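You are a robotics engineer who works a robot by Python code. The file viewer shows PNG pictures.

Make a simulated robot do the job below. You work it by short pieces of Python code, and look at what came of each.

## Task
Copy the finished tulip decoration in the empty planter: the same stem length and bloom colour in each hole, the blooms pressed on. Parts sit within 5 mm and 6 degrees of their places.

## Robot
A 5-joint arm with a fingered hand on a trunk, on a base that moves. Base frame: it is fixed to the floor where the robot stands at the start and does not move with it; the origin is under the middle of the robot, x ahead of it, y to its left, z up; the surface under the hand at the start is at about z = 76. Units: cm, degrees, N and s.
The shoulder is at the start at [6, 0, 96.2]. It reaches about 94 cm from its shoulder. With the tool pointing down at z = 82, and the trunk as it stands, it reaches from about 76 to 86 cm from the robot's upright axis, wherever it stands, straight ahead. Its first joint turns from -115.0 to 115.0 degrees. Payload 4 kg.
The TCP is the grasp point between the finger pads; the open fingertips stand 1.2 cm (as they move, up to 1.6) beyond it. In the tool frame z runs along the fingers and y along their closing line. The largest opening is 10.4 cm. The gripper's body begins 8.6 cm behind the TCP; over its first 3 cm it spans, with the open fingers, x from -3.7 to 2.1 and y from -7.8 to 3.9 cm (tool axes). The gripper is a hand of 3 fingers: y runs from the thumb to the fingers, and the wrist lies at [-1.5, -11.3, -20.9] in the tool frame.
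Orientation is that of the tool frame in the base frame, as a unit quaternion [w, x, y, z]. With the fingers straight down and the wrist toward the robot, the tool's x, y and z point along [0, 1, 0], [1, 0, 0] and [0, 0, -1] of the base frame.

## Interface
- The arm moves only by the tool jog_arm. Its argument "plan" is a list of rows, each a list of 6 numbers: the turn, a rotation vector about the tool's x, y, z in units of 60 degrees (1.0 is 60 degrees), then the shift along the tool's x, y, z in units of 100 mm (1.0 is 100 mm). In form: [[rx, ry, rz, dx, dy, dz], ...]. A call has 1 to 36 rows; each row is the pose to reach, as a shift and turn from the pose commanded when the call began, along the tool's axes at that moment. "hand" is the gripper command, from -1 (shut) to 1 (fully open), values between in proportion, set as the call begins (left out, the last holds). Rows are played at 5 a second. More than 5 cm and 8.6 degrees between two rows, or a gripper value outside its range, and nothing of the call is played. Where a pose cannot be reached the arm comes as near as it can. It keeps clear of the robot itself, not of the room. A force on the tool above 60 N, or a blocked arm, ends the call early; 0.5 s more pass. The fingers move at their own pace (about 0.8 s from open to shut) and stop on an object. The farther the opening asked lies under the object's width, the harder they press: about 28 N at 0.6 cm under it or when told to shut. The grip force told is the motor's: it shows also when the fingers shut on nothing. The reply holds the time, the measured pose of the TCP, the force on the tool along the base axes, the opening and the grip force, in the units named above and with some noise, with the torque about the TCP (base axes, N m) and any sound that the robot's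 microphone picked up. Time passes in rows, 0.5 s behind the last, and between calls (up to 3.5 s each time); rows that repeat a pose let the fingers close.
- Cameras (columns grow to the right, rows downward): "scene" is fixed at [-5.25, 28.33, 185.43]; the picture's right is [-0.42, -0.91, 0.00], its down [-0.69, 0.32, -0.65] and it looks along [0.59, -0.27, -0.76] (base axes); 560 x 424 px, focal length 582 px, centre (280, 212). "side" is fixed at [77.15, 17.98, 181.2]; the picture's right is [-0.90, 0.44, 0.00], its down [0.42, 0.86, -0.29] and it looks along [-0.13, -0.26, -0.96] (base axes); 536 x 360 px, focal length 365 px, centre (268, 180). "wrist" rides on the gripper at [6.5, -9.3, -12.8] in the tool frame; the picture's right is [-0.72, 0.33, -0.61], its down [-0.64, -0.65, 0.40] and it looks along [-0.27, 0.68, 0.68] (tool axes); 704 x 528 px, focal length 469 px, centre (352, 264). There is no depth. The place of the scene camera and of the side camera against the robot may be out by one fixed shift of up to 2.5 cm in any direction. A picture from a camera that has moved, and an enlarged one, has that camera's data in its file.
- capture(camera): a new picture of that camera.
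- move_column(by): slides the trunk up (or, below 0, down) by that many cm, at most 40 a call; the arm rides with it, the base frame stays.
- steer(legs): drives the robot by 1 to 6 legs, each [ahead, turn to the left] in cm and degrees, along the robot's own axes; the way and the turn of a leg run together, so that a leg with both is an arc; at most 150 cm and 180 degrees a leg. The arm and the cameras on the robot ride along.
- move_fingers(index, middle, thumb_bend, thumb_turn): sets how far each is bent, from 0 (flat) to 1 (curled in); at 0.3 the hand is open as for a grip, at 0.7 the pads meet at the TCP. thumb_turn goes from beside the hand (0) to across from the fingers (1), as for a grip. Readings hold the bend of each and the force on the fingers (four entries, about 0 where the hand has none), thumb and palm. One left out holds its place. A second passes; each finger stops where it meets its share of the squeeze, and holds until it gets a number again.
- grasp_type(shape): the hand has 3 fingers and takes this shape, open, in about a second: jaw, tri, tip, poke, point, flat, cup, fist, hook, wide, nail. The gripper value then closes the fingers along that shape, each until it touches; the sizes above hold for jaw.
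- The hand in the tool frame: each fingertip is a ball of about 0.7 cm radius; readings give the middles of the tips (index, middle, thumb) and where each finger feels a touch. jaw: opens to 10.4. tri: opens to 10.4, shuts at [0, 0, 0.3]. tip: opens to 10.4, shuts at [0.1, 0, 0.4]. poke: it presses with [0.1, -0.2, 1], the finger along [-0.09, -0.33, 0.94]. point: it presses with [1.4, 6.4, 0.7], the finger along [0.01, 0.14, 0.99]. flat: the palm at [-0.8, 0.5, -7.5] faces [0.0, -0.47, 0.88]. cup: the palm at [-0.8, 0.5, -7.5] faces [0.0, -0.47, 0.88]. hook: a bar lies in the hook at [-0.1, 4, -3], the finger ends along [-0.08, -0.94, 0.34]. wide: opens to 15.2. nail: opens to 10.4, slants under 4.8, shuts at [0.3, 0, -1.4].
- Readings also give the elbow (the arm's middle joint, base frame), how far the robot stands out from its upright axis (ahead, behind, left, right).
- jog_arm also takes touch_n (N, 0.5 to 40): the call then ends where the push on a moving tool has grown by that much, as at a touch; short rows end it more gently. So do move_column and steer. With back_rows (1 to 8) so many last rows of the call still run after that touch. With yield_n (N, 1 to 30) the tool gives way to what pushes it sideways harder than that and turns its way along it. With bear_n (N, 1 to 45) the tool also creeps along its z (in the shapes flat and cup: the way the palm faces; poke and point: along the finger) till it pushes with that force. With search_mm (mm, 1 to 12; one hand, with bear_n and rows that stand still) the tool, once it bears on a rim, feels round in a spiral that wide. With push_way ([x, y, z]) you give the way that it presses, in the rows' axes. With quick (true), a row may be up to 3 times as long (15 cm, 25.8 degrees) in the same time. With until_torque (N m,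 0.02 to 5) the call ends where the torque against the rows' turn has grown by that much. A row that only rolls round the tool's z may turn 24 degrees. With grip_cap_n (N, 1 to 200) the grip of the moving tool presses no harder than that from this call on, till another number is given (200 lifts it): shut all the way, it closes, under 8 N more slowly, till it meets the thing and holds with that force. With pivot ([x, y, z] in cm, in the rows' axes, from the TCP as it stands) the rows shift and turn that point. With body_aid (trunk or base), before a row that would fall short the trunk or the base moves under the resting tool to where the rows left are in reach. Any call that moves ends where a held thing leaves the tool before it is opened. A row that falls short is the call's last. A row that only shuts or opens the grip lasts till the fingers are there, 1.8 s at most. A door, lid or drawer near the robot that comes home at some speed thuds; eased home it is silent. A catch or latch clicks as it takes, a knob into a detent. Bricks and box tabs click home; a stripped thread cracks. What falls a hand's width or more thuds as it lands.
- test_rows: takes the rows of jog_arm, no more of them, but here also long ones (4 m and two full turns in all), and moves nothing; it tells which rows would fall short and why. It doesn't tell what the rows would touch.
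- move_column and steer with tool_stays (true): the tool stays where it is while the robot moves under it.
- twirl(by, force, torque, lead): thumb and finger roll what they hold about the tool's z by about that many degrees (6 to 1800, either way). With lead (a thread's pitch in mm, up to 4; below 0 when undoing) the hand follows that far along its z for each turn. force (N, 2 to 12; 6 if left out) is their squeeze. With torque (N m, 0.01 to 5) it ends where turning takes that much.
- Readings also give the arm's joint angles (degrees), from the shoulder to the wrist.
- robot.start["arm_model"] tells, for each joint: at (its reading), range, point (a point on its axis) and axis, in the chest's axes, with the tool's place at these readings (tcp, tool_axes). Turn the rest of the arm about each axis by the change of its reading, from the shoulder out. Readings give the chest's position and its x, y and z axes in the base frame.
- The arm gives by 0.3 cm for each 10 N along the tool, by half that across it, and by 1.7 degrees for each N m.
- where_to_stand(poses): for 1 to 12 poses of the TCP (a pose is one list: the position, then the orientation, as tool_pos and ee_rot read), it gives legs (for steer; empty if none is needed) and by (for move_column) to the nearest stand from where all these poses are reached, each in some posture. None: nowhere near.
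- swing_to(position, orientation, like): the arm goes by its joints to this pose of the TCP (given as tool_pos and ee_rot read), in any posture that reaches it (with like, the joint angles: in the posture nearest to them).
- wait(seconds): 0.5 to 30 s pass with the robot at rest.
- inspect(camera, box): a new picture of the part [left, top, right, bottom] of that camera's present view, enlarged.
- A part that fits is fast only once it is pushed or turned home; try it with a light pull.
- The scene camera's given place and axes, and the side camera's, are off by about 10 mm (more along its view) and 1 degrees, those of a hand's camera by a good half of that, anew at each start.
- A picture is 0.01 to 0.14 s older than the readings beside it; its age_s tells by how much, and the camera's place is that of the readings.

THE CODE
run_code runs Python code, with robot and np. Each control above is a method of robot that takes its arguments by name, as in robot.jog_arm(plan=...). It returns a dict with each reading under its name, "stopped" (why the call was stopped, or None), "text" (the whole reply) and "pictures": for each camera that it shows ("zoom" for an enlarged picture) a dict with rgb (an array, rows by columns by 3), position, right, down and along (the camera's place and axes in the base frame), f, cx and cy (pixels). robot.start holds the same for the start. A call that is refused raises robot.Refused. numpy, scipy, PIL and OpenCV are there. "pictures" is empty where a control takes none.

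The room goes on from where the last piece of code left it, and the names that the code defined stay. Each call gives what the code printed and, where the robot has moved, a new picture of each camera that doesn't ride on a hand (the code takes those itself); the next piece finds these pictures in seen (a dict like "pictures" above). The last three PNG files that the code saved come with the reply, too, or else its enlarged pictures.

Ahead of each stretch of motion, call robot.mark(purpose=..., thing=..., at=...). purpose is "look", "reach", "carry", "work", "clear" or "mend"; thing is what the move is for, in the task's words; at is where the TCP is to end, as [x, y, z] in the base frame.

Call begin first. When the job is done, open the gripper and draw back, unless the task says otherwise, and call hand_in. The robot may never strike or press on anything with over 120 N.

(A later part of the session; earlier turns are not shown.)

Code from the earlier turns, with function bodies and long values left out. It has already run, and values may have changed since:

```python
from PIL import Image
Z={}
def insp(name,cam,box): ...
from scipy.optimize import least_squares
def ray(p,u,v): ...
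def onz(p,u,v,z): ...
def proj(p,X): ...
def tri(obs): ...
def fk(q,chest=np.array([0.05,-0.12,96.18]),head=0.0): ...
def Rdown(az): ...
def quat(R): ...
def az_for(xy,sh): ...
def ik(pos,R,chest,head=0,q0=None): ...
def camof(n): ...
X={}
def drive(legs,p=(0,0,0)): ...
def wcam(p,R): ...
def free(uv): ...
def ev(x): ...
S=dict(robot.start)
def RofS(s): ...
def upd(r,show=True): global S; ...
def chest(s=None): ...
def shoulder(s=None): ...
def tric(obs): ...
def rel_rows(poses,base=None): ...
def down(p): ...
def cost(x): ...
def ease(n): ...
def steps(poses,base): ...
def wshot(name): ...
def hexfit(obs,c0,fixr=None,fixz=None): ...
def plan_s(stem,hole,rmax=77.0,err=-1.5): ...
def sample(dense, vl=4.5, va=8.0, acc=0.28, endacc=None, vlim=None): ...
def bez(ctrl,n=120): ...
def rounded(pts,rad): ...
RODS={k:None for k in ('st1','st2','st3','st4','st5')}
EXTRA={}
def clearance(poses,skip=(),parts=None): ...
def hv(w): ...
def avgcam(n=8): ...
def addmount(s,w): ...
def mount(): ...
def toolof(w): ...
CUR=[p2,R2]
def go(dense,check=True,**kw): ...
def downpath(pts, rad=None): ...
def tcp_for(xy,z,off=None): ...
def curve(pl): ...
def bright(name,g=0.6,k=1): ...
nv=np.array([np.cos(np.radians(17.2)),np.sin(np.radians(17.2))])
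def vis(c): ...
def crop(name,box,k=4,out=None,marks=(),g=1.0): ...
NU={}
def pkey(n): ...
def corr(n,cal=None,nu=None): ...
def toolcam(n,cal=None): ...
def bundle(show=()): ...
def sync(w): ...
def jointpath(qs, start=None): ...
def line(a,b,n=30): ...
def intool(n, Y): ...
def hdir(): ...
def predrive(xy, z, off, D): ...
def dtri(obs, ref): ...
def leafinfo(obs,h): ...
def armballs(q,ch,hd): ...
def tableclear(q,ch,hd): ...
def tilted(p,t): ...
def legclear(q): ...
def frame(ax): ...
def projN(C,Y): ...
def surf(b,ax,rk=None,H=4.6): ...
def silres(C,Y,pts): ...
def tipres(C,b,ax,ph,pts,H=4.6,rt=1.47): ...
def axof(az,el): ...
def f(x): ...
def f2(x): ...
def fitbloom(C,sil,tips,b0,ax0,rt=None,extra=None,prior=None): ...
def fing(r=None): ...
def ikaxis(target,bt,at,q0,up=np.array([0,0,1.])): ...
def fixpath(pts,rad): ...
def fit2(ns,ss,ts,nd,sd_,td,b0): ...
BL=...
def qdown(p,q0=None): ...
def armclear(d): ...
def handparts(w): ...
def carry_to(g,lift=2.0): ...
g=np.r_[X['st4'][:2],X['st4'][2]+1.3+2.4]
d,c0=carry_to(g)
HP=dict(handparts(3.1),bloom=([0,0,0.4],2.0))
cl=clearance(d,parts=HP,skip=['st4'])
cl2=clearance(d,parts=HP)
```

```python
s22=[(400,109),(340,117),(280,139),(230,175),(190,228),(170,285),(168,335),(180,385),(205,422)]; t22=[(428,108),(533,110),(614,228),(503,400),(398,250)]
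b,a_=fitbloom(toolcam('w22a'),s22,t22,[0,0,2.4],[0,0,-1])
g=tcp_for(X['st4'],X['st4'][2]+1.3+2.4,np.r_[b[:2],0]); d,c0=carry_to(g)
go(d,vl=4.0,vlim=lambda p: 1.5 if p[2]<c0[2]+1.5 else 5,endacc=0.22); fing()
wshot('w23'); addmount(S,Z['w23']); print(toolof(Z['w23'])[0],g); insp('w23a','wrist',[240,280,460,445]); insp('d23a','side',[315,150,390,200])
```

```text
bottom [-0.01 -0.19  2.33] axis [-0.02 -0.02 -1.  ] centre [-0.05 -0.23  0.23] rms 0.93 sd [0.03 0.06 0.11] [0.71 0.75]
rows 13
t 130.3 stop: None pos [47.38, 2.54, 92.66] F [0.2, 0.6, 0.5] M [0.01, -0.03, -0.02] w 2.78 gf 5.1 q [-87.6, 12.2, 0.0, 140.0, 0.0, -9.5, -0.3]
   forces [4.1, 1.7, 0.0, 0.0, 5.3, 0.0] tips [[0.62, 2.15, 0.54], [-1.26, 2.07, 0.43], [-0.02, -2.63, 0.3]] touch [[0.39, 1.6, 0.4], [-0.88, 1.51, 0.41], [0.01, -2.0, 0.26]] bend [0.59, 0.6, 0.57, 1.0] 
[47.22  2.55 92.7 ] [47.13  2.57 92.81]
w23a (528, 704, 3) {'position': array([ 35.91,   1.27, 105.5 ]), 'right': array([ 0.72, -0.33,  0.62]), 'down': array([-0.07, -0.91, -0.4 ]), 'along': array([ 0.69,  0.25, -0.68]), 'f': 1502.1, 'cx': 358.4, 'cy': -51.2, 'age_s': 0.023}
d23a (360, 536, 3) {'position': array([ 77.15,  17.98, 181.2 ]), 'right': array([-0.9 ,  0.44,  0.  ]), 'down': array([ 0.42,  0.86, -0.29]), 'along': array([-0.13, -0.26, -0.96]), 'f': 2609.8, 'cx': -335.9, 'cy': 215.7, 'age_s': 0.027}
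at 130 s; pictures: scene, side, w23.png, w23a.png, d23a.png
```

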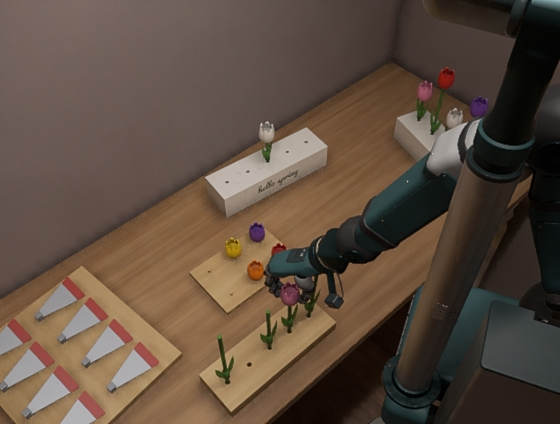

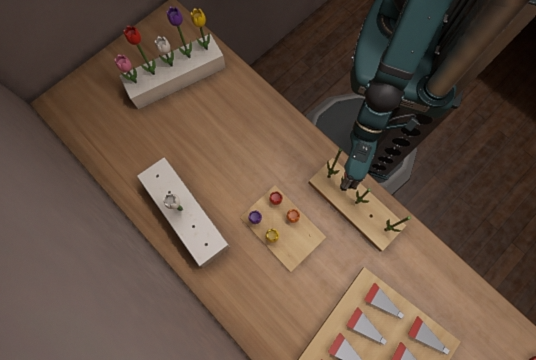

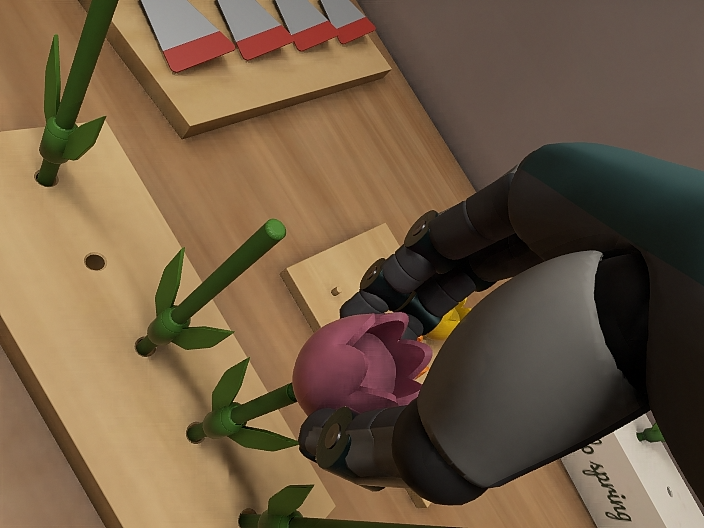

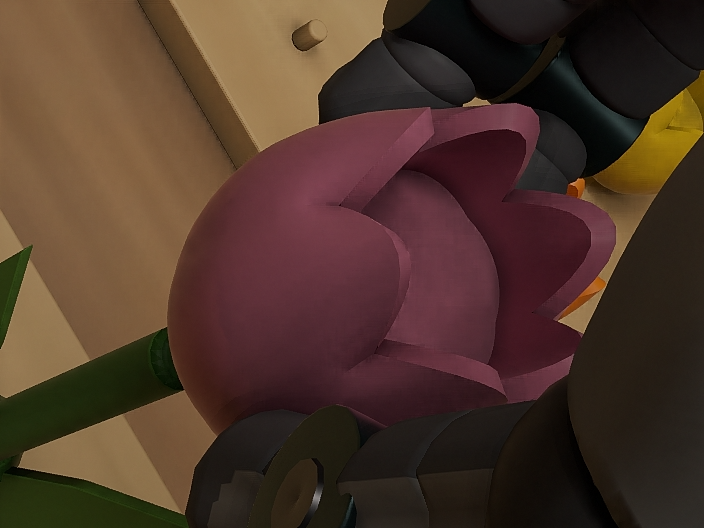

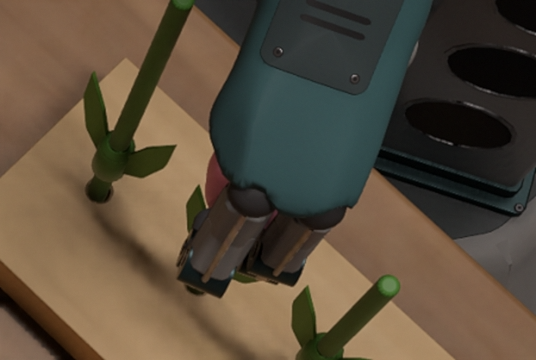

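```python
for k,uv in (('sh2',(95,262)),('st3',(276.5,229)),('sh1',(46,178))): print(k,onz(corr('w23'),*uv,X[k][2])-X[k])
Tp=onz(corr('w23a'),172,359,X['st4'][2]); print(Tp-X['st4'],intool('w23',Tp),intool('w23',X['st4']),b)
```

```text
sh2 [-0.13  0.02  0.  ]
st3 [-0.11  0.05  0.  ]
sh1 [-0.14  0.05  0.  ]
[-0.2   0.08  0.  ] [ 0.26 -0.35  3.59] [ 0.07 -0.26  3.59] [-0.01 -0.19  2.33]
at 130 s; pictures: none, as the robot has not moved
```

```python
sync(Z['w23']); c0=CUR[0].copy(); o=CUR[1]@np.array([0.24,-0.13,0])
d=downpath([c0+o+[0,0,-0.6],c0+o+[0,0,-3.15]],[0.3])
robot.mark(purpose='work',thing='pink bloom',at=d[-1][0].round(1).tolist())
r=go(d,vl=0.4,acc=1,touch_n=6); fing()
wshot('w24'); print(toolof(Z['w24'])[0]); insp('w24a','wrist',[180,280,460,490]); insp('s24a','scene',[255,270,335,345])
```

```text
rows 9
t 132.6 stop: None pos [46.97, 2.58, 89.68] F [-0.7, -1.3, 2.1] M [-0.02, 0.01, 0.0] w 2.89 gf 5.0 q [-88.0, 17.6, 0.0, 140.6, 0.0, -15.3, 0.1]
   forces [4.7, 3.1, 0.1, 0.1, 6.8, 0.1] tips [[0.67, 1.93, 0.42], [-1.17, 2.03, 0.38], [0.04, -2.47, 0.27]] touch [[0.45, 1.48, 0.35], [-0.78, 1.52, 0.3], [-0.04, -2.04, 0.27]] bend [0.6, 0.6, 0.57, 1.0] snap
[46.87  2.63 89.66]
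w24a (528, 704, 3) {'position': array([ 35.61,   1.28, 102.49]), 'right': array([ 0.72, -0.33,  0.61]), 'down': array([-0.07, -0.91, -0.41]), 'along': array([ 0.69,  0.25, -0.68]), 'f': 1180.2, 'cx': 432.5, 'cy': -40.2, 'age_s': 0.045}
s24a (424, 560, 3) {'position': array([ -5.25,  28.33, 185.43]), 'right': array([-0.42, -0.91,  0.  ]), 'down': array([-0.69,  0.32, -0.65]), 'along': array([ 0.59, -0.27, -0.76]), 'f': 3292.9, 'cx': 195.2, 'cy': -327.9, 'age_s': 0.03}
at 133 s; pictures: scene, side, w24.png, w24a.png, s24a.png
```

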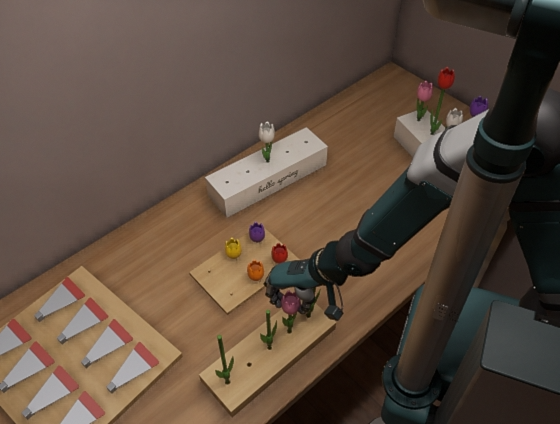

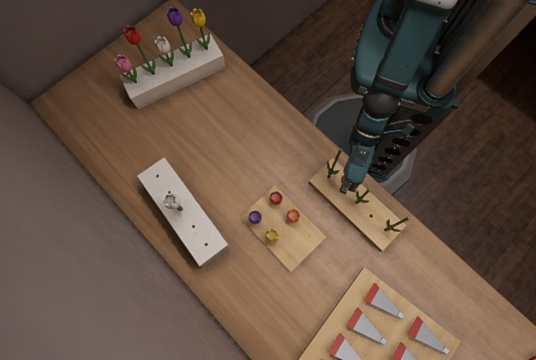

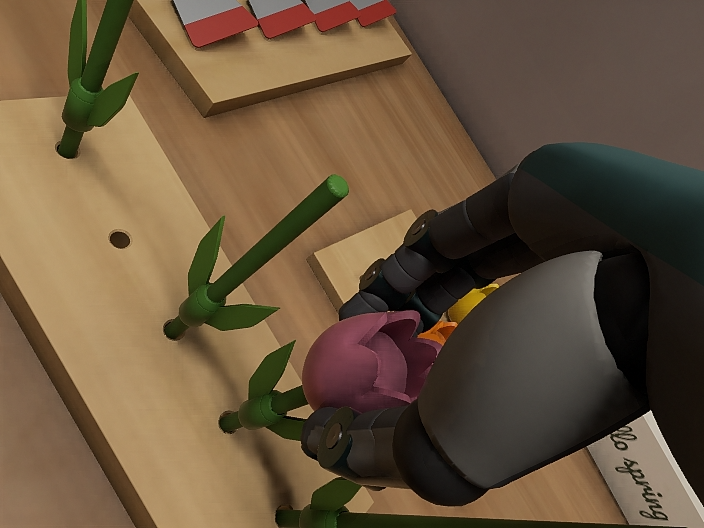

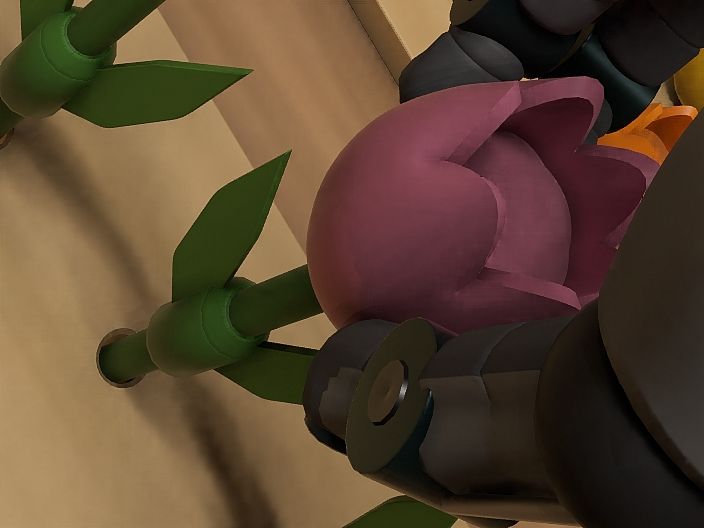

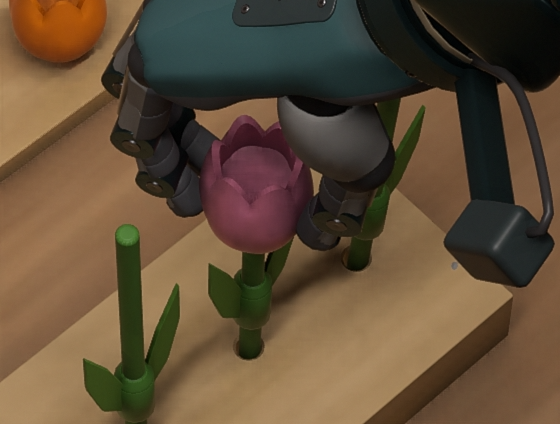

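```python
addmount(S,Z['w24'])
# the long stem at the rack's right end leans a little: measure its top anew
X['st5']=tric([('d23a',180,0.5),('s21',317,267.5)] if False else [('d9b',215.5,245),('s19',317,267.5)] if False else [('d9b',215.5,245)]+[('s5',311,266)])[0] if False else onz(corr('d9b'),215.5,245,97.1); print(X['st5'],X['sh5'])
del RODS['st4']
def tulip(L,zb=2.1):
    # spheres for a held tulip; L = stem length
    zt=zb-1.5; H={'bloom':([0,-0.1,zb-2],2.0),'leaves':([0,-0.1,zt+L-10.3],2.3),'leaves2':([0,-0.1,zt+L-7.5],1.6)}
    for i,z in enumerate(np.arange(zb,zt+L,2.0)): H['rod%d'%i]=([0,-0.1,z],0.5)
    H['end']=([0,-0.1,zt+L-0.45],0.45); return H
def plant_path(h,zend,off,ztop,out=(12,5)):
    c0=CUR[0].copy(); g=tcp_for(X[h],zend,off); a=c0+[0,0,3.5]
    front=np.array([-np.cos(np.radians(10.6)),-np.sin(np.radians(10.6)),0])
    pl=list(np.linspace(c0,a,12))+bez([a,np.r_[c0[:2],ztop+2],np.r_[c0[:2]+out,ztop+3],g+front*14+[0,0,2],g],120)[1:]
    return curve(pl),c0,g
sync(Z['w24'])
d,c0,g=plant_path('h5',82.94+1.8+13.05,np.array([-0.05,-0.2,0]),101)
HP=dict(handparts(3.1),**tulip(12.5)); cl=clearance(d,parts=HP); print(cl,armclear(d),np.array([p for p,R in d[::12]]))
robot.mark(purpose='carry',thing='pink tulip',at=(g-[0,0,5.85]).round(1).tolist())
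if cl[0][0]>1.2:
    go(d,vl=4.2,vlim=lambda p: 1.8 if p[2]<c0[2]+3 else 5,endacc=0.22); fing()
    wshot('w25'); addmount(S,Z['w25']); print(toolof(Z['w25'])[0],g); insp('w25a','wrist',[150,370,310,490]); insp('s25a','scene',[280,110,340,155]); insp('d25a','side',[130,150,190,190])
```

```text
[47.96 -3.82 97.1 ] [48.59 -2.72 79.09]
[(2.5, 'st3', 'leaves'), (2.7, 'st5', 'thumb3'), (6.7, 'red', 'end')] (10.2, 'st5') [[ 46.91   2.61  89.67]
 [ 46.91   2.62  93.49]
 [ 47.74   2.76  96.85]
 [ 49.91   2.54  99.23]
 [ 53.28   1.34 100.74]
 [ 57.67  -1.16 101.5 ]
 [ 62.91  -4.96 101.62]
 [ 68.78  -9.81 101.23]
 [ 75.04 -15.12 100.49]
 [ 81.43 -20.01  99.54]
 [ 87.67 -23.33  98.54]]
rows 20
t 137.3 stop: None pos [92.57, -23.87, 97.79] F [0.7, -0.4, -0.8] M [0.03, -0.01, -0.01] w 2.9 gf 4.8 q [-47.2, 55.3, 0.0, 54.4, 0.0, 33.6, -0.1]
   forces [3.1, 2.7, 0.1, 0.0, 5.2, 0.0] tips [[0.69, 1.93, 0.31], [-1.17, 2.03, 0.38], [-0.12, -2.64, 0.28]] touch [[0.55, 1.52, 0.45], [-0.84, 1.67, 0.35], [-0.06, -2.01, 0.31]] bend [0.6, 0.6, 0.56, 1.0] 
[ 92.45 -23.89  97.73] [ 92.52 -23.84  97.79]
w25a (528, 704, 3) {'position': array([ 83.11, -17.53, 110.6 ]), 'right': array([ 0.34, -0.71,  0.61]), 'down': array([-0.65, -0.65, -0.4 ]), 'along': array([ 0.68, -0.26, -0.68]), 'f': 2065.3, 'cx': 888.8, 'cy': -466.4, 'age_s': 0.04}
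s25a (424, 560, 3) {'position': array([ -5.25,  28.33, 185.43]), 'right': array([-0.42, -0.91,  0.  ]), 'down': array([-0.69,  0.32, -0.65]), 'along': array([ 0.59, -0.27, -0.76]), 'f': 5436.3, 'cx': 0.0, 'cy': 954.0, 'age_s': 0.025}
d25a (360, 536, 3) {'position': array([ 77.15,  17.98, 181.2 ]), 'right': array([-0.9 ,  0.44,  0.  ]), 'down': array([ 0.42,  0.86, -0.29]), 'along': array([-0.13, -0.26, -0.96]), 'f': 3262.3, 'cx': 1232.8, 'cy': 269.3, 'age_s': 0.043}
at 137 s; pictures: scene, side, w25a.png, s25a.png, d25a.png
```

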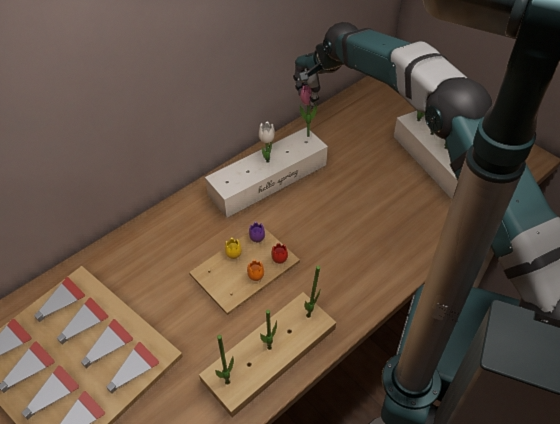

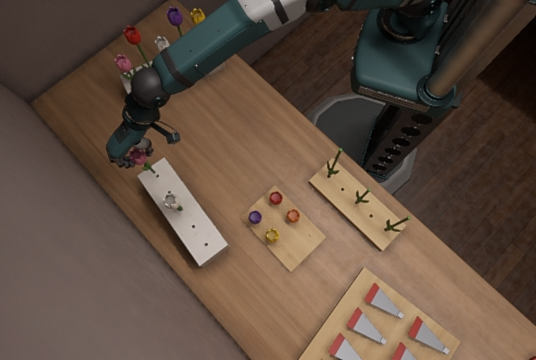

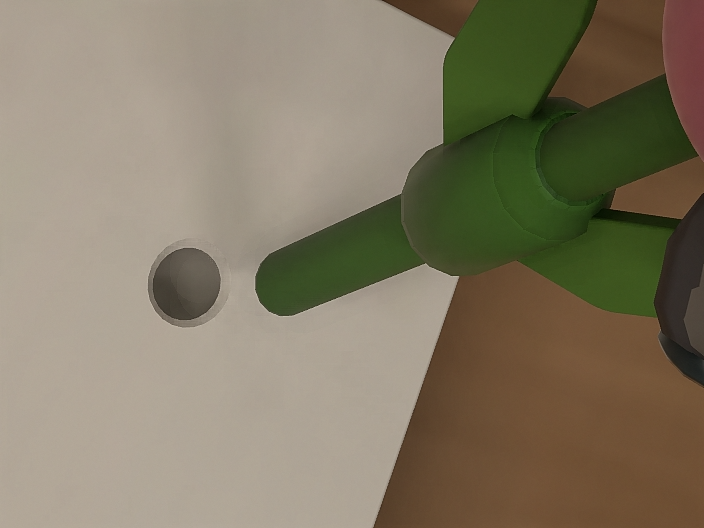

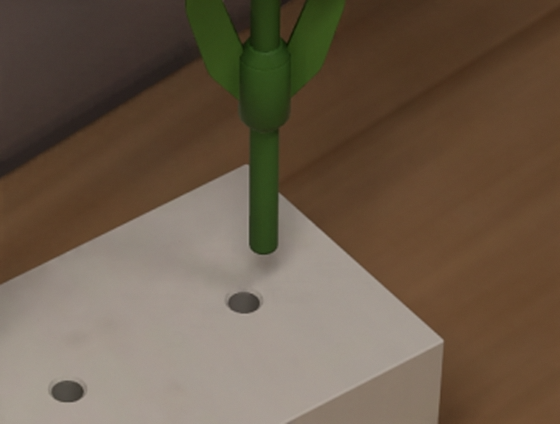

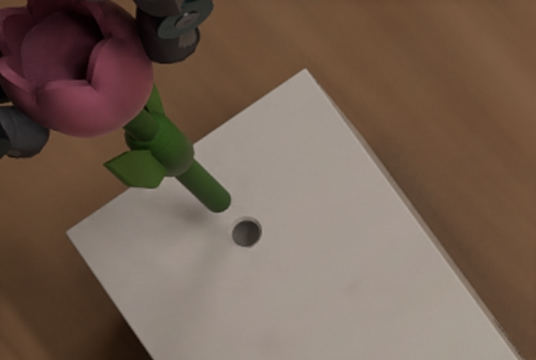

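```python
E,e=dtri([('w25a',(287,281),(189,283)),('s25a',(263.5,244),(244,300)),('d25a',(218,199),(246.5,231))],X['h5']); print(E,e,E-X['h5'],intool('w25',E))
crop('w25',[240,280,460,445],3,'w25c')
```

```text
[ 92.45 -24.52  84.66] [0.02, 0.0, 0.02] [ 0.13 -0.62  1.72] [-0.6   0.06 13.07]
at 137 s; pictures: w25c.png
```

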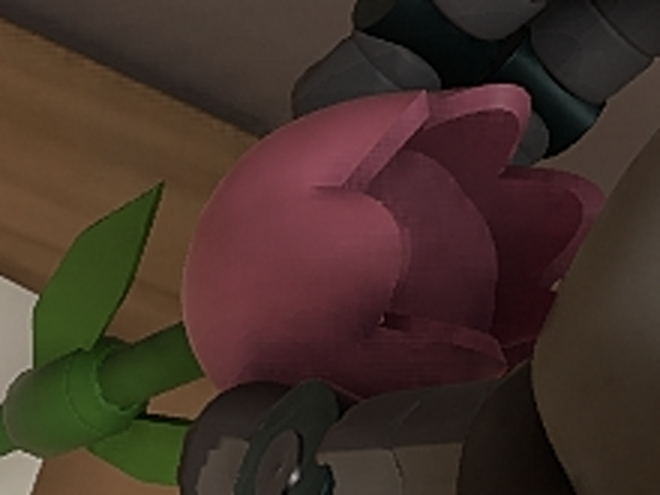

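```python
def plant(wn,h,E,cen,over=0.35,touch=6):
    sync(Z[wn]); c0=CUR[0].copy(); dl=X[h]-E; Et=intool(wn,E); st=CUR[1]@np.r_[Et[:2]-np.array(cen),0]; L=np.r_[dl[:2],0]
    pts=[c0+L+[0,0,min(dl[2]+0.7,-0.4)],c0+L+[0,0,dl[2]-0.7],c0+L+st+[0,0,dl[2]-2.8],c0+L+st+[0,0,dl[2]-4.05-over]]
    d=downpath(pts,[0.3,0.4,0.4]); r=go(d,vl=0.5,acc=1,touch_n=touch); fing(); return r
plant('w25','h5',E,(-0.1,-0.22))
wshot('w26'); print(toolof(Z['w26'])[0]); insp('s26a','scene',[250,85,343,170]); insp('d26a','side',[120,135,210,215])
```

```text
rows 14
t 140.6 stop: None pos [92.89, -23.62, 91.98] F [-1.5, 0.7, 4.5] M [0.01, 0.05, -0.03] w 2.9 gf 7.0 q [-47.3, 59.7, 0.0, 56.2, 0.0, 26.5, 0.5]
   forces [4.2, 3.1, 0.1, 0.0, 6.3, 0.0] tips [[0.61, 1.88, 0.46], [-1.17, 2.03, 0.38], [0.07, -2.59, 0.34]] touch [[0.44, 1.49, 0.38], [-0.73, 1.51, 0.28], [-0.02, -1.98, 0.29]] bend [0.61, 0.61, 0.57, 1.0] 
[ 92.79 -23.53  91.81]
s26a (424, 560, 3) {'position': array([ -5.25,  28.33, 185.43]), 'right': array([-0.42, -0.91,  0.  ]), 'down': array([-0.69,  0.32, -0.65]), 'along': array([ 0.59, -0.27, -0.76]), 'f': 2905.5, 'cx': 197.7, 'cy': 633.5, 'age_s': 0.043}
d26a (360, 536, 3) {'position': array([ 77.15,  17.98, 181.2 ]), 'right': array([-0.9 ,  0.44,  0.  ]), 'down': array([ 0.42,  0.86, -0.29]), 'along': array([-0.13, -0.26, -0.96]), 'f': 1643.3, 'cx': 731.5, 'cy': 202.5, 'age_s': 0.028}
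at 141 s; pictures: scene, side, w26.png, s26a.png, d26a.png
```

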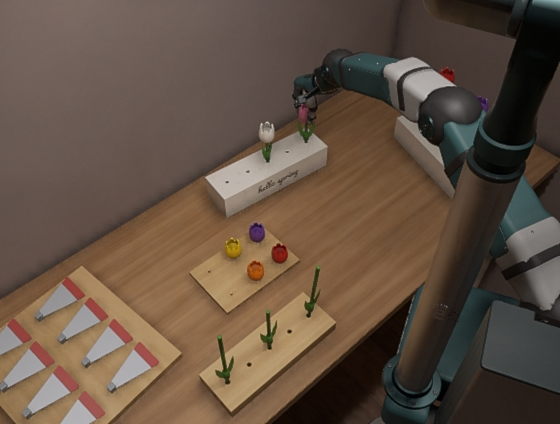

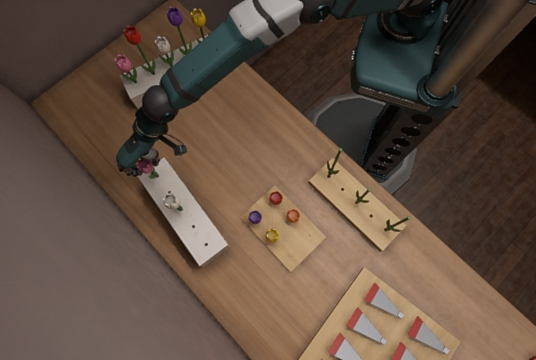

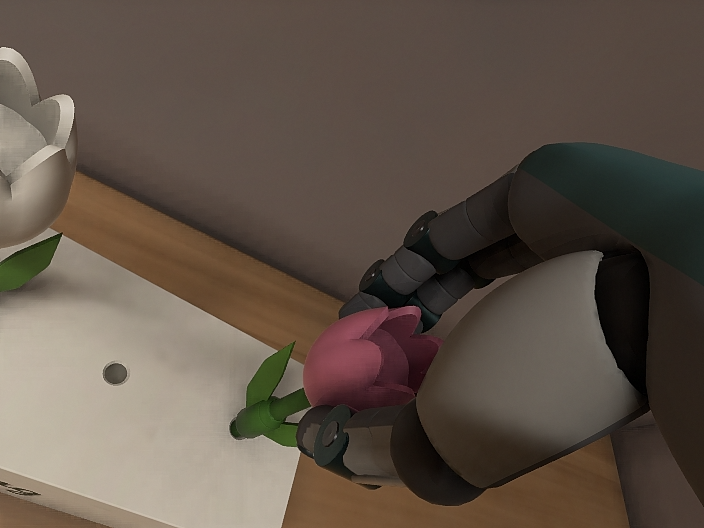

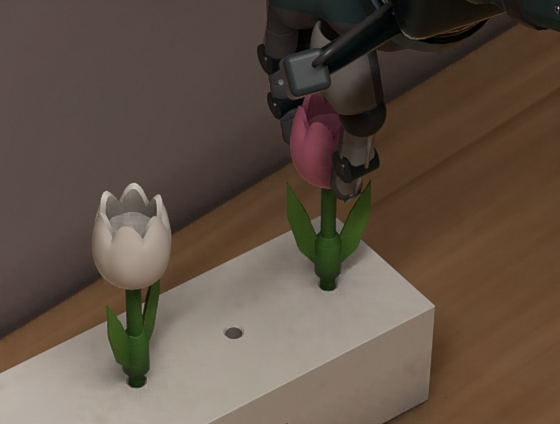

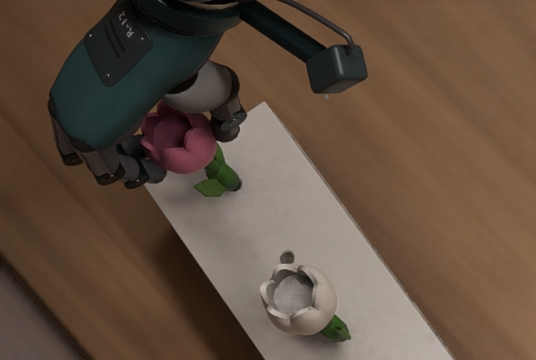

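```python
addmount(S,Z['w26']); print(proj(corr('s26a'),X['h4']),proj(corr('w26'),X['h4']))
def next_bloom(name,wn,lift=4.0,zg=79.6,via=None):
    sync(Z[wn]); c0=CUR[0].copy(); g=tcp_for(BL[name],zg,np.array([0,-0.15,0])); a=c0+[0,0,lift]; b=g+[0,0,4.5]
    back=np.array([-np.cos(np.radians(10.6)),-np.sin(np.radians(10.6)),0])
    pl=list(np.linspace(c0,a,12))+bez([a,a+[0,0,3],a+back*15+[0,0,2],np.r_[g[:2],max(98,a[2]-4)],b],120)[1:]+list(np.linspace(b,g,12))[1:]
    return curve(pl),c0,g
EXTRA['T5']=(X['h5'][:2],94.5,1.9)
d,c0,g=next_bloom('yellow','w26'); HP=handparts(6)
c1=clearance(d[12:],parts=HP,skip=['yellow']); c2=clearance(d,parts=HP); print(c1,c2,armclear(d))
robot.mark(purpose='clear',thing='pink tulip',at=(c0+[0,0,4]).round(1).tolist())
if c1[0][0]>1.2 and c2[0][0]>0.4:
    upd(robot.jog_arm(plan=[[0]*6],hand=hv(6.0)))
    robot.mark(purpose='reach',thing='yellow bloom',at=g.round(1).tolist())
    go(d,vlim=lambda p: 2.5 if np.linalg.norm(p-g)<4.5 or np.linalg.norm(p-c0)<3 else 5); wshot('w27'); addmount(S,Z['w27']); print(toolof(Z['w27'])[0],g)
    insp('w27a','wrist',[240,280,460,445]); insp('s27a','scene',[250,85,343,170])
```

```text
[233.88 332.62] [122.3  373.51]
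[(0.9, 'T5', 'thumb1'), (0.9, 'orange', 'thumb15'), (4.1, 'red', 'thumb2')] [(0.5, 'T5', 'thumb1'), (0.9, 'orange', 'thumb15'), (0.9, 'yellow', 'thumb1')] (7.5, 'st5')
at 141 s; pictures: none, as the robot has not moved
```

```python
d,c0,g=next_bloom('yellow','w26',lift=4.5); HP=handparts(5.6)
c2=clearance(d,parts=HP); c1=clearance(d[14:],parts=HP); print(c1,c2)
if c1[0][0]>0.6 and c2[0][0]>0.25:
    upd(robot.jog_arm(plan=[[0]*6],hand=hv(5.6)))
    robot.mark(purpose='reach',thing='yellow bloom',at=g.round(1).tolist())
    go(d,vlim=lambda p: 2.5 if np.linalg.norm(p-g)<4.5 or np.linalg.norm(p-c0)<3 else 5); wshot('w27'); addmount(S,Z['w27']); print(toolof(Z['w27'])[0],g)
    insp('w27a','wrist',[240,280,460,445]); insp('s27a','scene',[250,85,343,170])
```

```text
[(0.7, 'yellow', 'thumb1'), (1.1, 'orange', 'thumb15'), (1.4, 'T5', 'thumb1')] [(0.3, 'T5', 'thumb1'), (0.7, 'yellow', 'thumb1'), (1.1, 'orange', 'thumb15')]
t 142.3 stop: None pos [92.91, -23.6, 91.96] F [0.3, -0.3, 0.7] M [0.02, -0.02, 0.02] w 5.62 gf 0.0 q [-47.3, 59.6, 0.0, 56.3, 0.0, 26.4, 0.5]
rows 17
t 146.2 stop: None pos [71.02, 4.93, 79.36] F [-0.6, -0.7, 0.3] M [-0.01, -0.03, 0.0] w 5.68 gf 0.1 q [-75.0, 52.9, 0.0, 94.5, 0.0, -4.0, -0.1]
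[70.97  5.01 79.49] [71.23  5.14 79.6 ]
w27a (528, 704, 3) {'position': array([59.8 ,  6.31, 92.41]), 'right': array([ 0.63, -0.47,  0.61]), 'down': array([-0.27, -0.88, -0.4 ]), 'along': array([ 0.72,  0.09, -0.68]), 'f': 1502.1, 'cx': 358.4, 'cy': -51.2, 'age_s': 0.034}
s27a (424, 560, 3) {'position': array([ -5.25,  28.33, 185.43]), 'right': array([-0.42, -0.91,  0.  ]), 'down': array([-0.69,  0.32, -0.65]), 'along': array([ 0.59, -0.27, -0.76]), 'f': 2905.5, 'cx': 197.7, 'cy': 633.5, 'age_s': 0.053}
at 146 s; pictures: scene, side, w27.png, w27a.png, s27a.png
```

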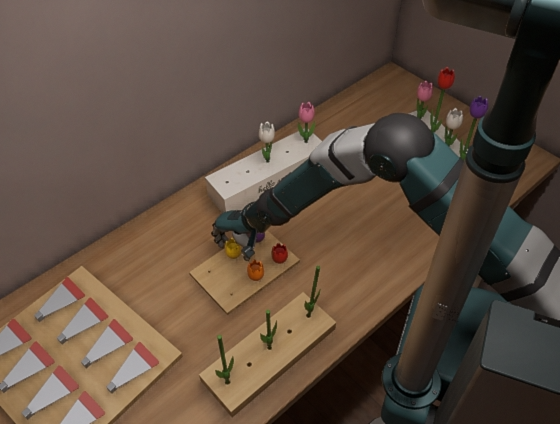

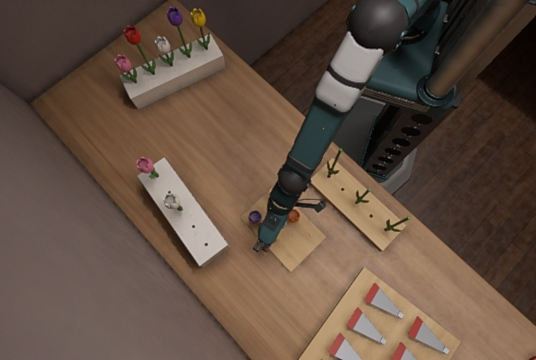

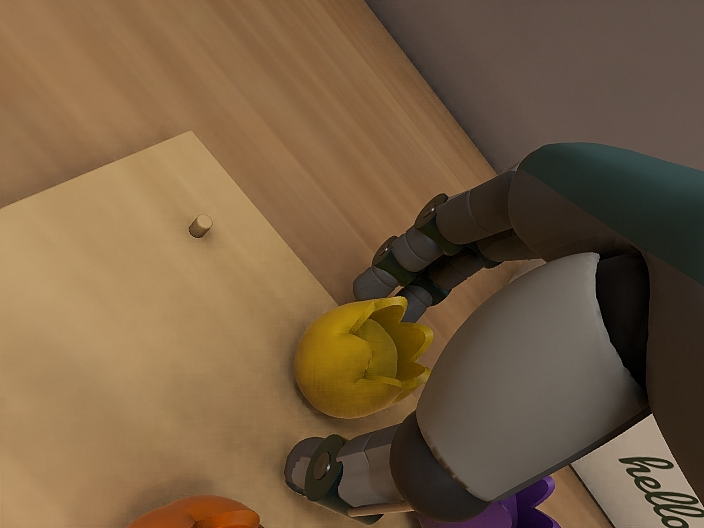

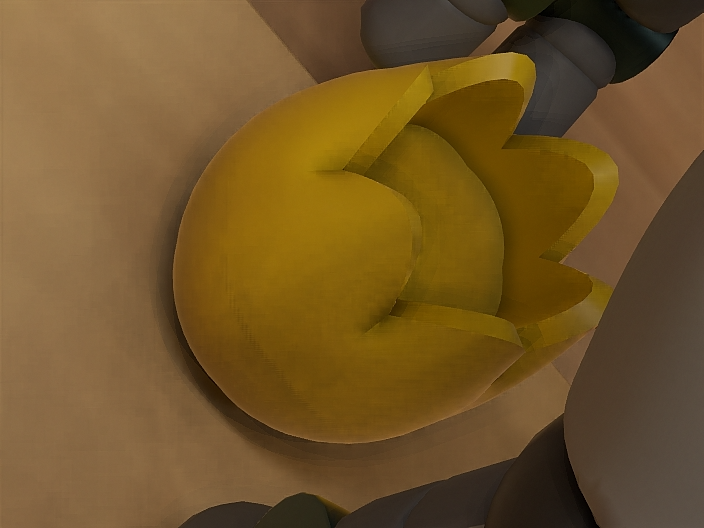

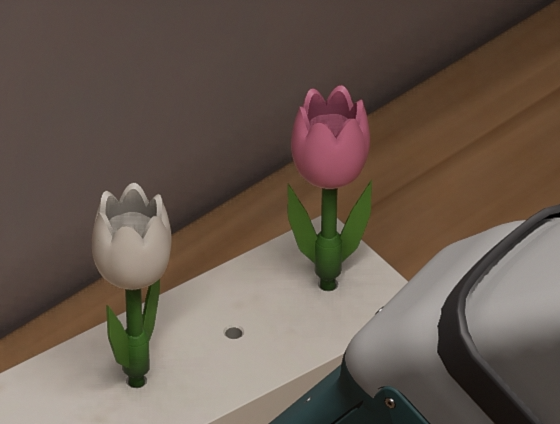

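```python
s27=[(380,69),(320,83),(265,112),(220,150),(188,205),(174,265),(181,325),(208,378),(250,418),(300,438),(350,443),(400,435),(450,416)]; t27=[(429,64),(530,58),(617,172),(520,348),(410,213)]
up=toolof(Z['w27'])[1].T@[0,0,1]
b,a_=fitbloom(toolcam('w27a'),s27,t27,[0,0,2.3],[0,0,-1],extra=lambda b,a,ph:(a-up)*300)
def grab(wn,b):
    sync(Z[wn]); sft=np.array([b[0]+0.05,b[1]+0.2,b[2]-2.45]); print('shift',sft)
    assert np.linalg.norm(sft)<0.8
    p=CUR[0]+CUR[1]@sft; rows=rel_rows([down(p)]*7,tuple(CUR))
    upd(robot.jog_arm(plan=rows,hand=-1,grip_cap_n=7)); CUR[:]=down(p); fing()
    return S.get('touch') and None not in S['touch'] and S['finger forces'][4]>3
def bloom_to(name,st,wn):
    g=tcp_for(X[st],X[st][2]+1.3+2.45,np.array([-0.03,-0.2,0])); d,c0=carry_to(g); HP=dict(handparts(3.1),bloom=([0,-0.2,0.4],2.0))
    cl=clearance(d,parts=HP,skip=[st]); cl2=clearance(d,parts=HP); ac=armclear(d); print(cl,cl2,ac)
    if not(cl[0][0]>1.0 and cl2[0][0]>0.8 and ac[0]>2): print('held back'); return
    robot.mark(purpose='carry',thing=name+' bloom',at=(g-[0,0,2.8]).round(1).tolist())
    go(d,vl=4.0,vlim=lambda p: 1.5 if p[2]<c0[2]+1.5 else 5,endacc=0.22); fing()
    wshot(wn); addmount(S,Z[wn]); print(toolof(Z[wn])[0],g); insp(wn+'a','wrist',[240,280,460,445])
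del EXTRA['yellow']
if grab('w27',b): bloom_to('yellow','st3','w28')
```

```text
bottom [0.19 0.13 2.17] axis [-0.   -0.01 -1.  ] centre [0.19 0.11 0.07] rms 0.95 sd [0.02 0.03 0.05] [0.18 0.18]
shift [ 0.24  0.33 -0.28]
t 147.9 stop: None pos [71.07, 5.33, 79.6] F [0.4, -1.1, -0.8] M [0.01, 0.0, -0.03] w 2.88 gf 5.3 q [-75.2, 52.8, 0.0, 94.5, 0.0, -4.4, 0.0]
   forces [4.1, 1.2, 0.0, 0.1, 5.4, 0.0] tips [[0.64, 2.06, 0.5], [-1.06, 1.99, 0.43], [0.05, -2.6, 0.31]] touch [[0.63, 1.6, 0.4], [-0.88, 1.39, 0.38], [0.07, -2.04, 0.3]] bend [0.59, 0.6, 0.57, 1.0] 
[(1.8, 'orange', 'thumb2'), (3.4, 'purple', 'bloom'), (4.9, 'red', 'thumb2')] [(1.1, 'st3', 'bloom'), (1.8, 'orange', 'thumb2'), (3.4, 'purple', 'bloom')] (7.5, 'st5')
rows 14
t 151.2 stop: None pos [45.51, 7.53, 96.92] F [0.4, 0.1, 0.6] M [-0.02, -0.02, -0.01] w 2.87 gf 7.1 q [-94.1, 8.6, 0.0, 134.5, 0.0, -0.3, 0.1]
   forces [5.4, 1.7, 0.0, 0.1, 7.1, 0.0] tips [[0.54, 2.06, 0.37], [-1.05, 1.93, 0.41], [0.05, -2.6, 0.31]] touch [[0.54, 1.6, 0.36], [-0.78, 1.45, 0.42], [0.12, -2.02, 0.31]] bend [0.59, 0.61, 0.56, 1.0] 
[45.33  7.73 96.67] [45.52  7.76 96.88]
w28a (528, 704, 3) {'position': array([ 34.26,   5.22, 109.5 ]), 'right': array([ 0.75, -0.25,  0.61]), 'down': array([ 0.03, -0.91, -0.41]), 'along': array([ 0.66,  0.32, -0.68]), 'f': 1502.1, 'cx': 358.4, 'cy': -51.2, 'age_s': 0.043}
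at 151 s; pictures: scene, side, w28.png, w28a.png
```

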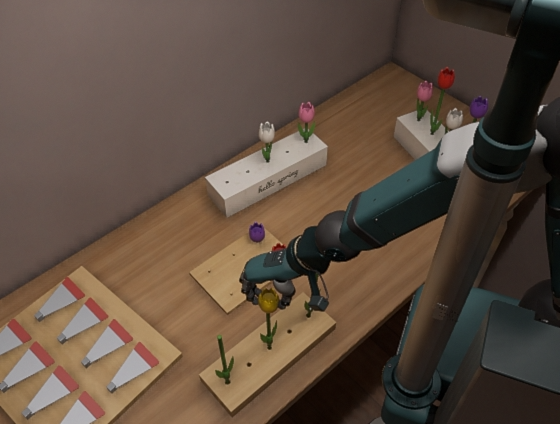

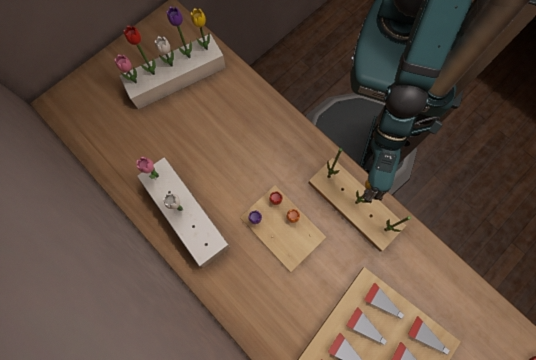

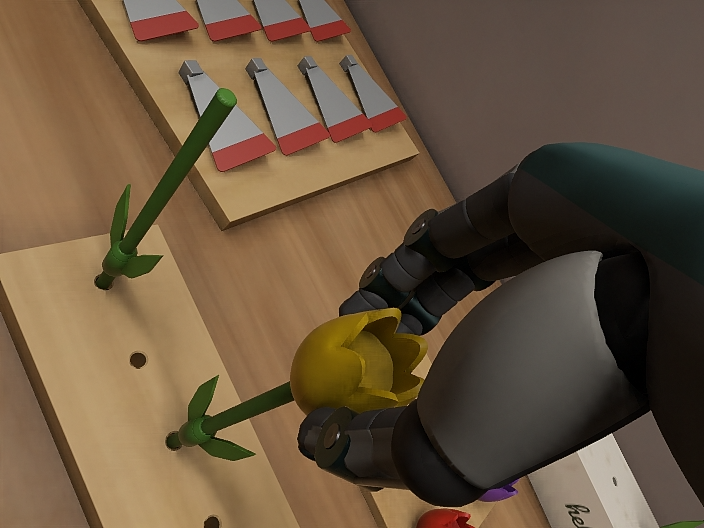

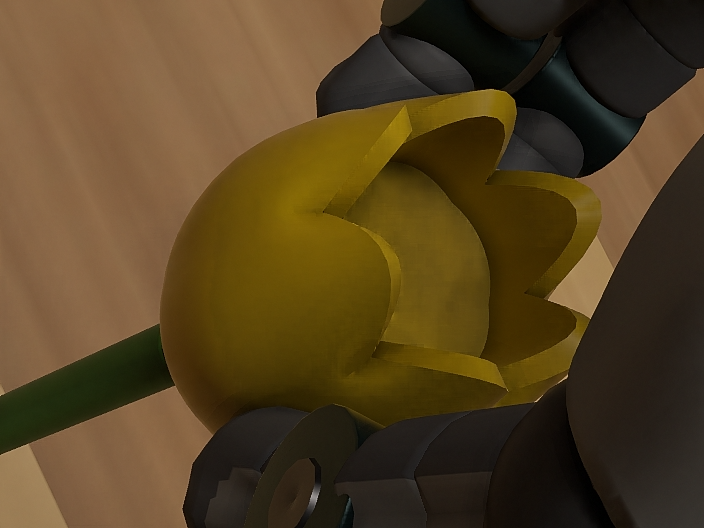

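```python
s28=[(380,105),(330,115),(270,137),(220,173),(183,222),(164,275),(162,325),(174,378),(200,418)]; t28=[(407,104),(510,94),(600,208),(507,388),(388,255)]
b,a_=fitbloom(toolcam('w28a'),s28,t28,[0,0,2.4],[0,0,-1])
for k,uv in (('sh2',(138,359.5)),('st1',(227,98))): print(k,onz(corr('w28'),*uv,X[k][2])-X[k])
Tp=onz(corr('w28a'),179,350,X['st3'][2]); Tt=intool('w28',Tp); print(Tp-X['st3'],Tt,intool('w28',X['st3']))
```

```text
bottom [ 0.03 -0.14  2.53] axis [-0.01  0.   -1.  ] centre [ 0.   -0.13  0.43] rms 1.02 sd [0.03 0.06 0.11] [0.71 0.77]
sh2 [-0.26  0.15  0.  ]
st1 [-0.28 -0.05  0.  ]
[-0.45  0.15  0.  ] [ 0.28 -0.25  3.54] [-0.16 -0.05  3.54]
at 151 s; pictures: none, as the robot has not moved
```

```python
def pin(wn,obs):
    key=pkey(wn)
    def f(v):
        r=[(proj(corr(n,nu={key:v}),X[k])-uv)/(0.8*Z[n]['f']/469.4) for k,n,uv in obs]
        return np.r_[np.concatenate(r),v[:3]/0.15,v[3:]/0.12]
    s=least_squares(f,np.zeros(6)); NU[key]=s.x; print('pin',s.x,s.fun[:-6].round(1))
pin('w28',[('sh2','w28',(138,359.5)),('st1','w28',(227,98)),('r_bl','w28',(158,224.5)),('sh4','w28',(212,523)),('sh1','w28',(103,282))])
Tt=intool('w28',onz(corr('w28a'),179,350,X['st3'][2])); print(Tt,intool('w28',X['st3']))
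def press(wn,name,Tt,b):
    sync(Z[wn]); c0=CUR[0].copy(); sft=np.r_[(Tt-b)[:2],0]; print('shift',sft,'gap',Tt[2]-b[2]); assert np.linalg.norm(sft)<0.6
    o=CUR[1]@sft; gap=Tt[2]-b[2]
    d=downpath([c0+o+[0,0,-gap/2],c0+o+[0,0,-gap-1.5-0.4]],[0.3])
    robot.mark(purpose='work',thing=name+' bloom',at=d[-1][0].round(1).tolist())
    go(d,vl=0.4,acc=1,touch_n=6); fing()
press('w28','yellow',Tt,b)
wshot('w29'); addmount(S,Z['w29']); insp('w29a','wrist',[240,280,460,445])
```

```text
pin [ 0.09 -0.2   0.27 -0.07 -0.13 -0.04] [ 0.3 -0.7 -0.5 -0.1 -1.  -0.4  0.6  1.7  1.4 -0.5]
[ 0.16 -0.09  3.83] [0.09 0.03 3.84]
shift [0.13 0.05 0.  ] gap 1.3092589330908866
rows 9
t 153.3 stop: None pos [45.48, 7.93, 93.81] F [0.0, -0.2, 5.7] M [0.03, 0.02, -0.03] w 2.9 gf 6.7 q [-94.3, 13.6, 0.0, 135.0, 0.0, -5.9, -0.2]
   forces [6.3, 1.9, 0.0, 0.1, 6.7, 0.1] tips [[0.62, 1.94, 0.4], [-1.05, 1.93, 0.41], [-0.03, -2.48, 0.24]] touch [[0.63, 1.58, 0.46], [-0.87, 1.45, 0.41], [0.08, -1.96, 0.25]] bend [0.6, 0.61, 0.56, 1.0] snap
w29a (528, 704, 3) {'position': array([ 34.45,   5.16, 106.51]), 'right': array([ 0.75, -0.24,  0.62]), 'down': array([ 0.04, -0.91, -0.41]), 'along': array([ 0.66,  0.33, -0.67]), 'f': 1502.1, 'cx': 358.4, 'cy': -51.2, 'age_s': 0.05}
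at 153 s; pictures: scene, side, w29.png, w29a.png
```

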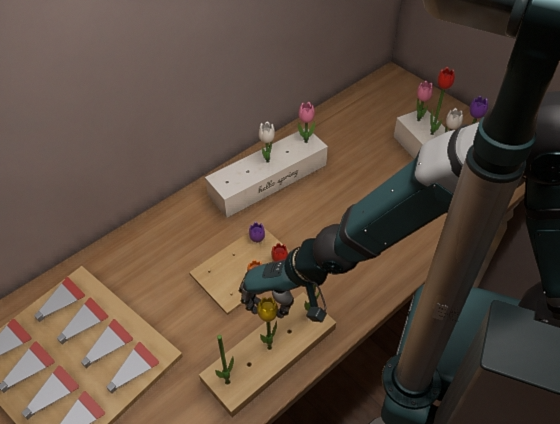

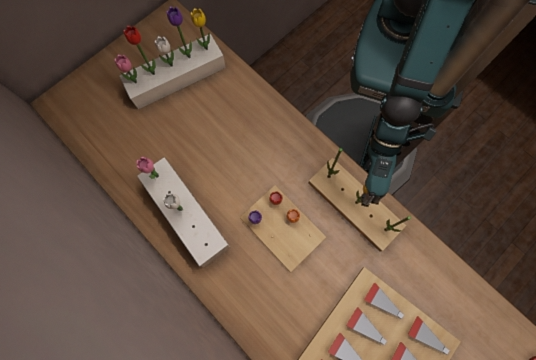

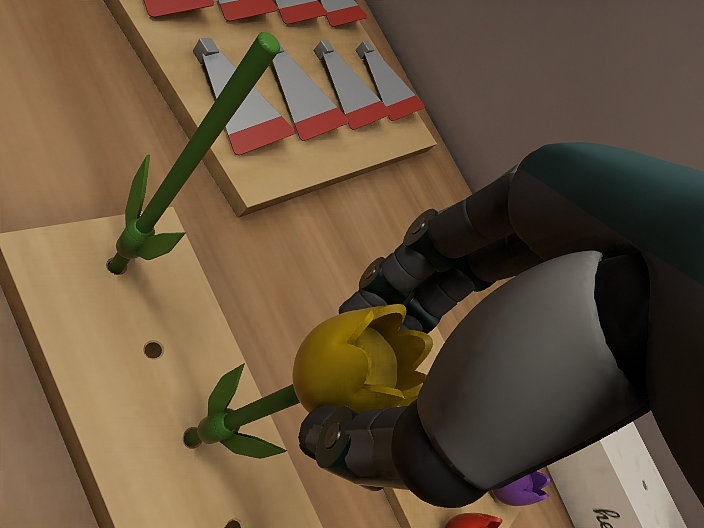

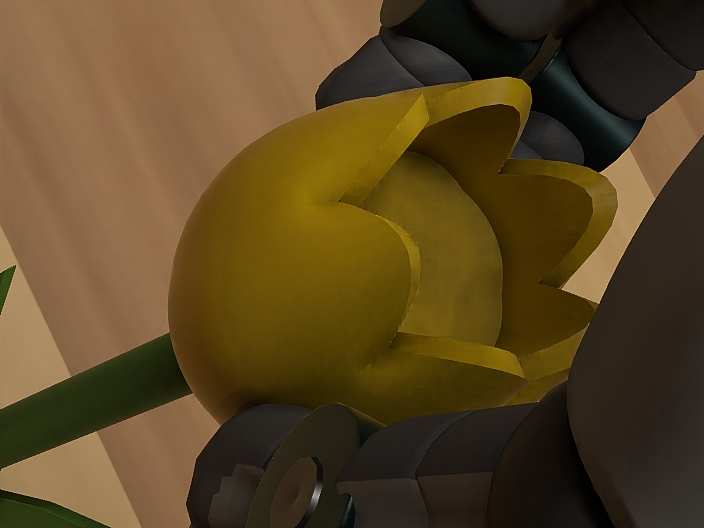

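```python
del RODS['st3']
def holeviews(tag,h):
    for n,cam,w_,h_,sh_ in (('w','wrist',140,105,(35,-10)),('s','scene',52,39,(0,-8)),('d','side',48,32,(-4,-4))):
        ref={'w':'w'+tag,'s':'s0','d':'d0'}[n]; u,v=proj(corr(ref),X[h])+sh_
        W,H=(704,528) if n=='w' else (560,424) if n=='s' else (536,360)
        l=int(np.clip(u-w_/2,0,W-w_)); t=int(np.clip(v-h_/2,0,H-h_))
        p=robot.inspect(camera=cam,box=[l,t,l+w_,t+h_])['pictures']['zoom']; Z[n+tag+'h']=p; Image.fromarray(p['rgb']).save(n+tag+'h.png'); print(n+tag+'h',proj(corr(n+tag+'h'),X[h]))
def tulip_to(name,h,L,wn,tag,out=(10,0),zb=2.35):
    sync(Z[wn]); ze=82.94+1.8+L-1.5+zb
    d,c0,g=plant_path(h,ze,np.array([0,-0.15,0]),ze+0.5,out)
    HP=dict(handparts(3.1),**tulip(L,zb)); cl=clearance(d,parts=HP); ac=armclear(d); print(cl,ac,min(p[2] for p,R in d if p[:2]@nv>72)-(L-1.5+zb))
    if not(cl[0][0]>1.0 and ac[0]>2): print('held back'); return
    robot.mark(purpose='carry',thing=name+' tulip',at=(g-[0,0,5.85]).round(1).tolist())
    go(d,vl=4.2,vlim=lambda p: 1.8 if p[2]<c0[2]+3 else 5,endacc=0.22); fing()
    wshot('w'+tag); addmount(S,Z['w'+tag]); print(toolof(Z['w'+tag])[0],g); holeviews(tag,h)
tulip_to('yellow','h1',16.5,'w29','30')
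```

```text
[(4.6, 'purple', 'end'), (5.1, 'orange', 'end'), (6.7, 'red', 'end')] (14.0, 'st5') 84.73999999999998
rows 17
t 157.1 stop: None pos [88.27, -0.08, 101.86] F [0.8, 0.5, -0.2] M [0.0, -0.04, -0.01] w 2.84 gf 6.9 q [-65.5, 53.8, 0.0, 50.3, 0.0, 39.2, -0.5]
   forces [5.9, 1.3, 0.1, 0.1, 6.8, 0.0] tips [[0.62, 1.94, 0.4], [-1.05, 1.93, 0.41], [-0.15, -2.57, 0.33]] touch [[0.45, 1.55, 0.39], [-0.89, 1.34, 0.34], [-0.04, -2.09, 0.3]] bend [0.6, 0.61, 0.58, 1.0] 
[ 88.06  -0.04 101.68] [ 88.04  -0.23 102.09]
w30h [179.29 316.37]
s30h [290.72 306.08]
d30h [317.66 229.45]
at 157 s; pictures: scene, side, w30h.png, s30h.png, d30h.png
```

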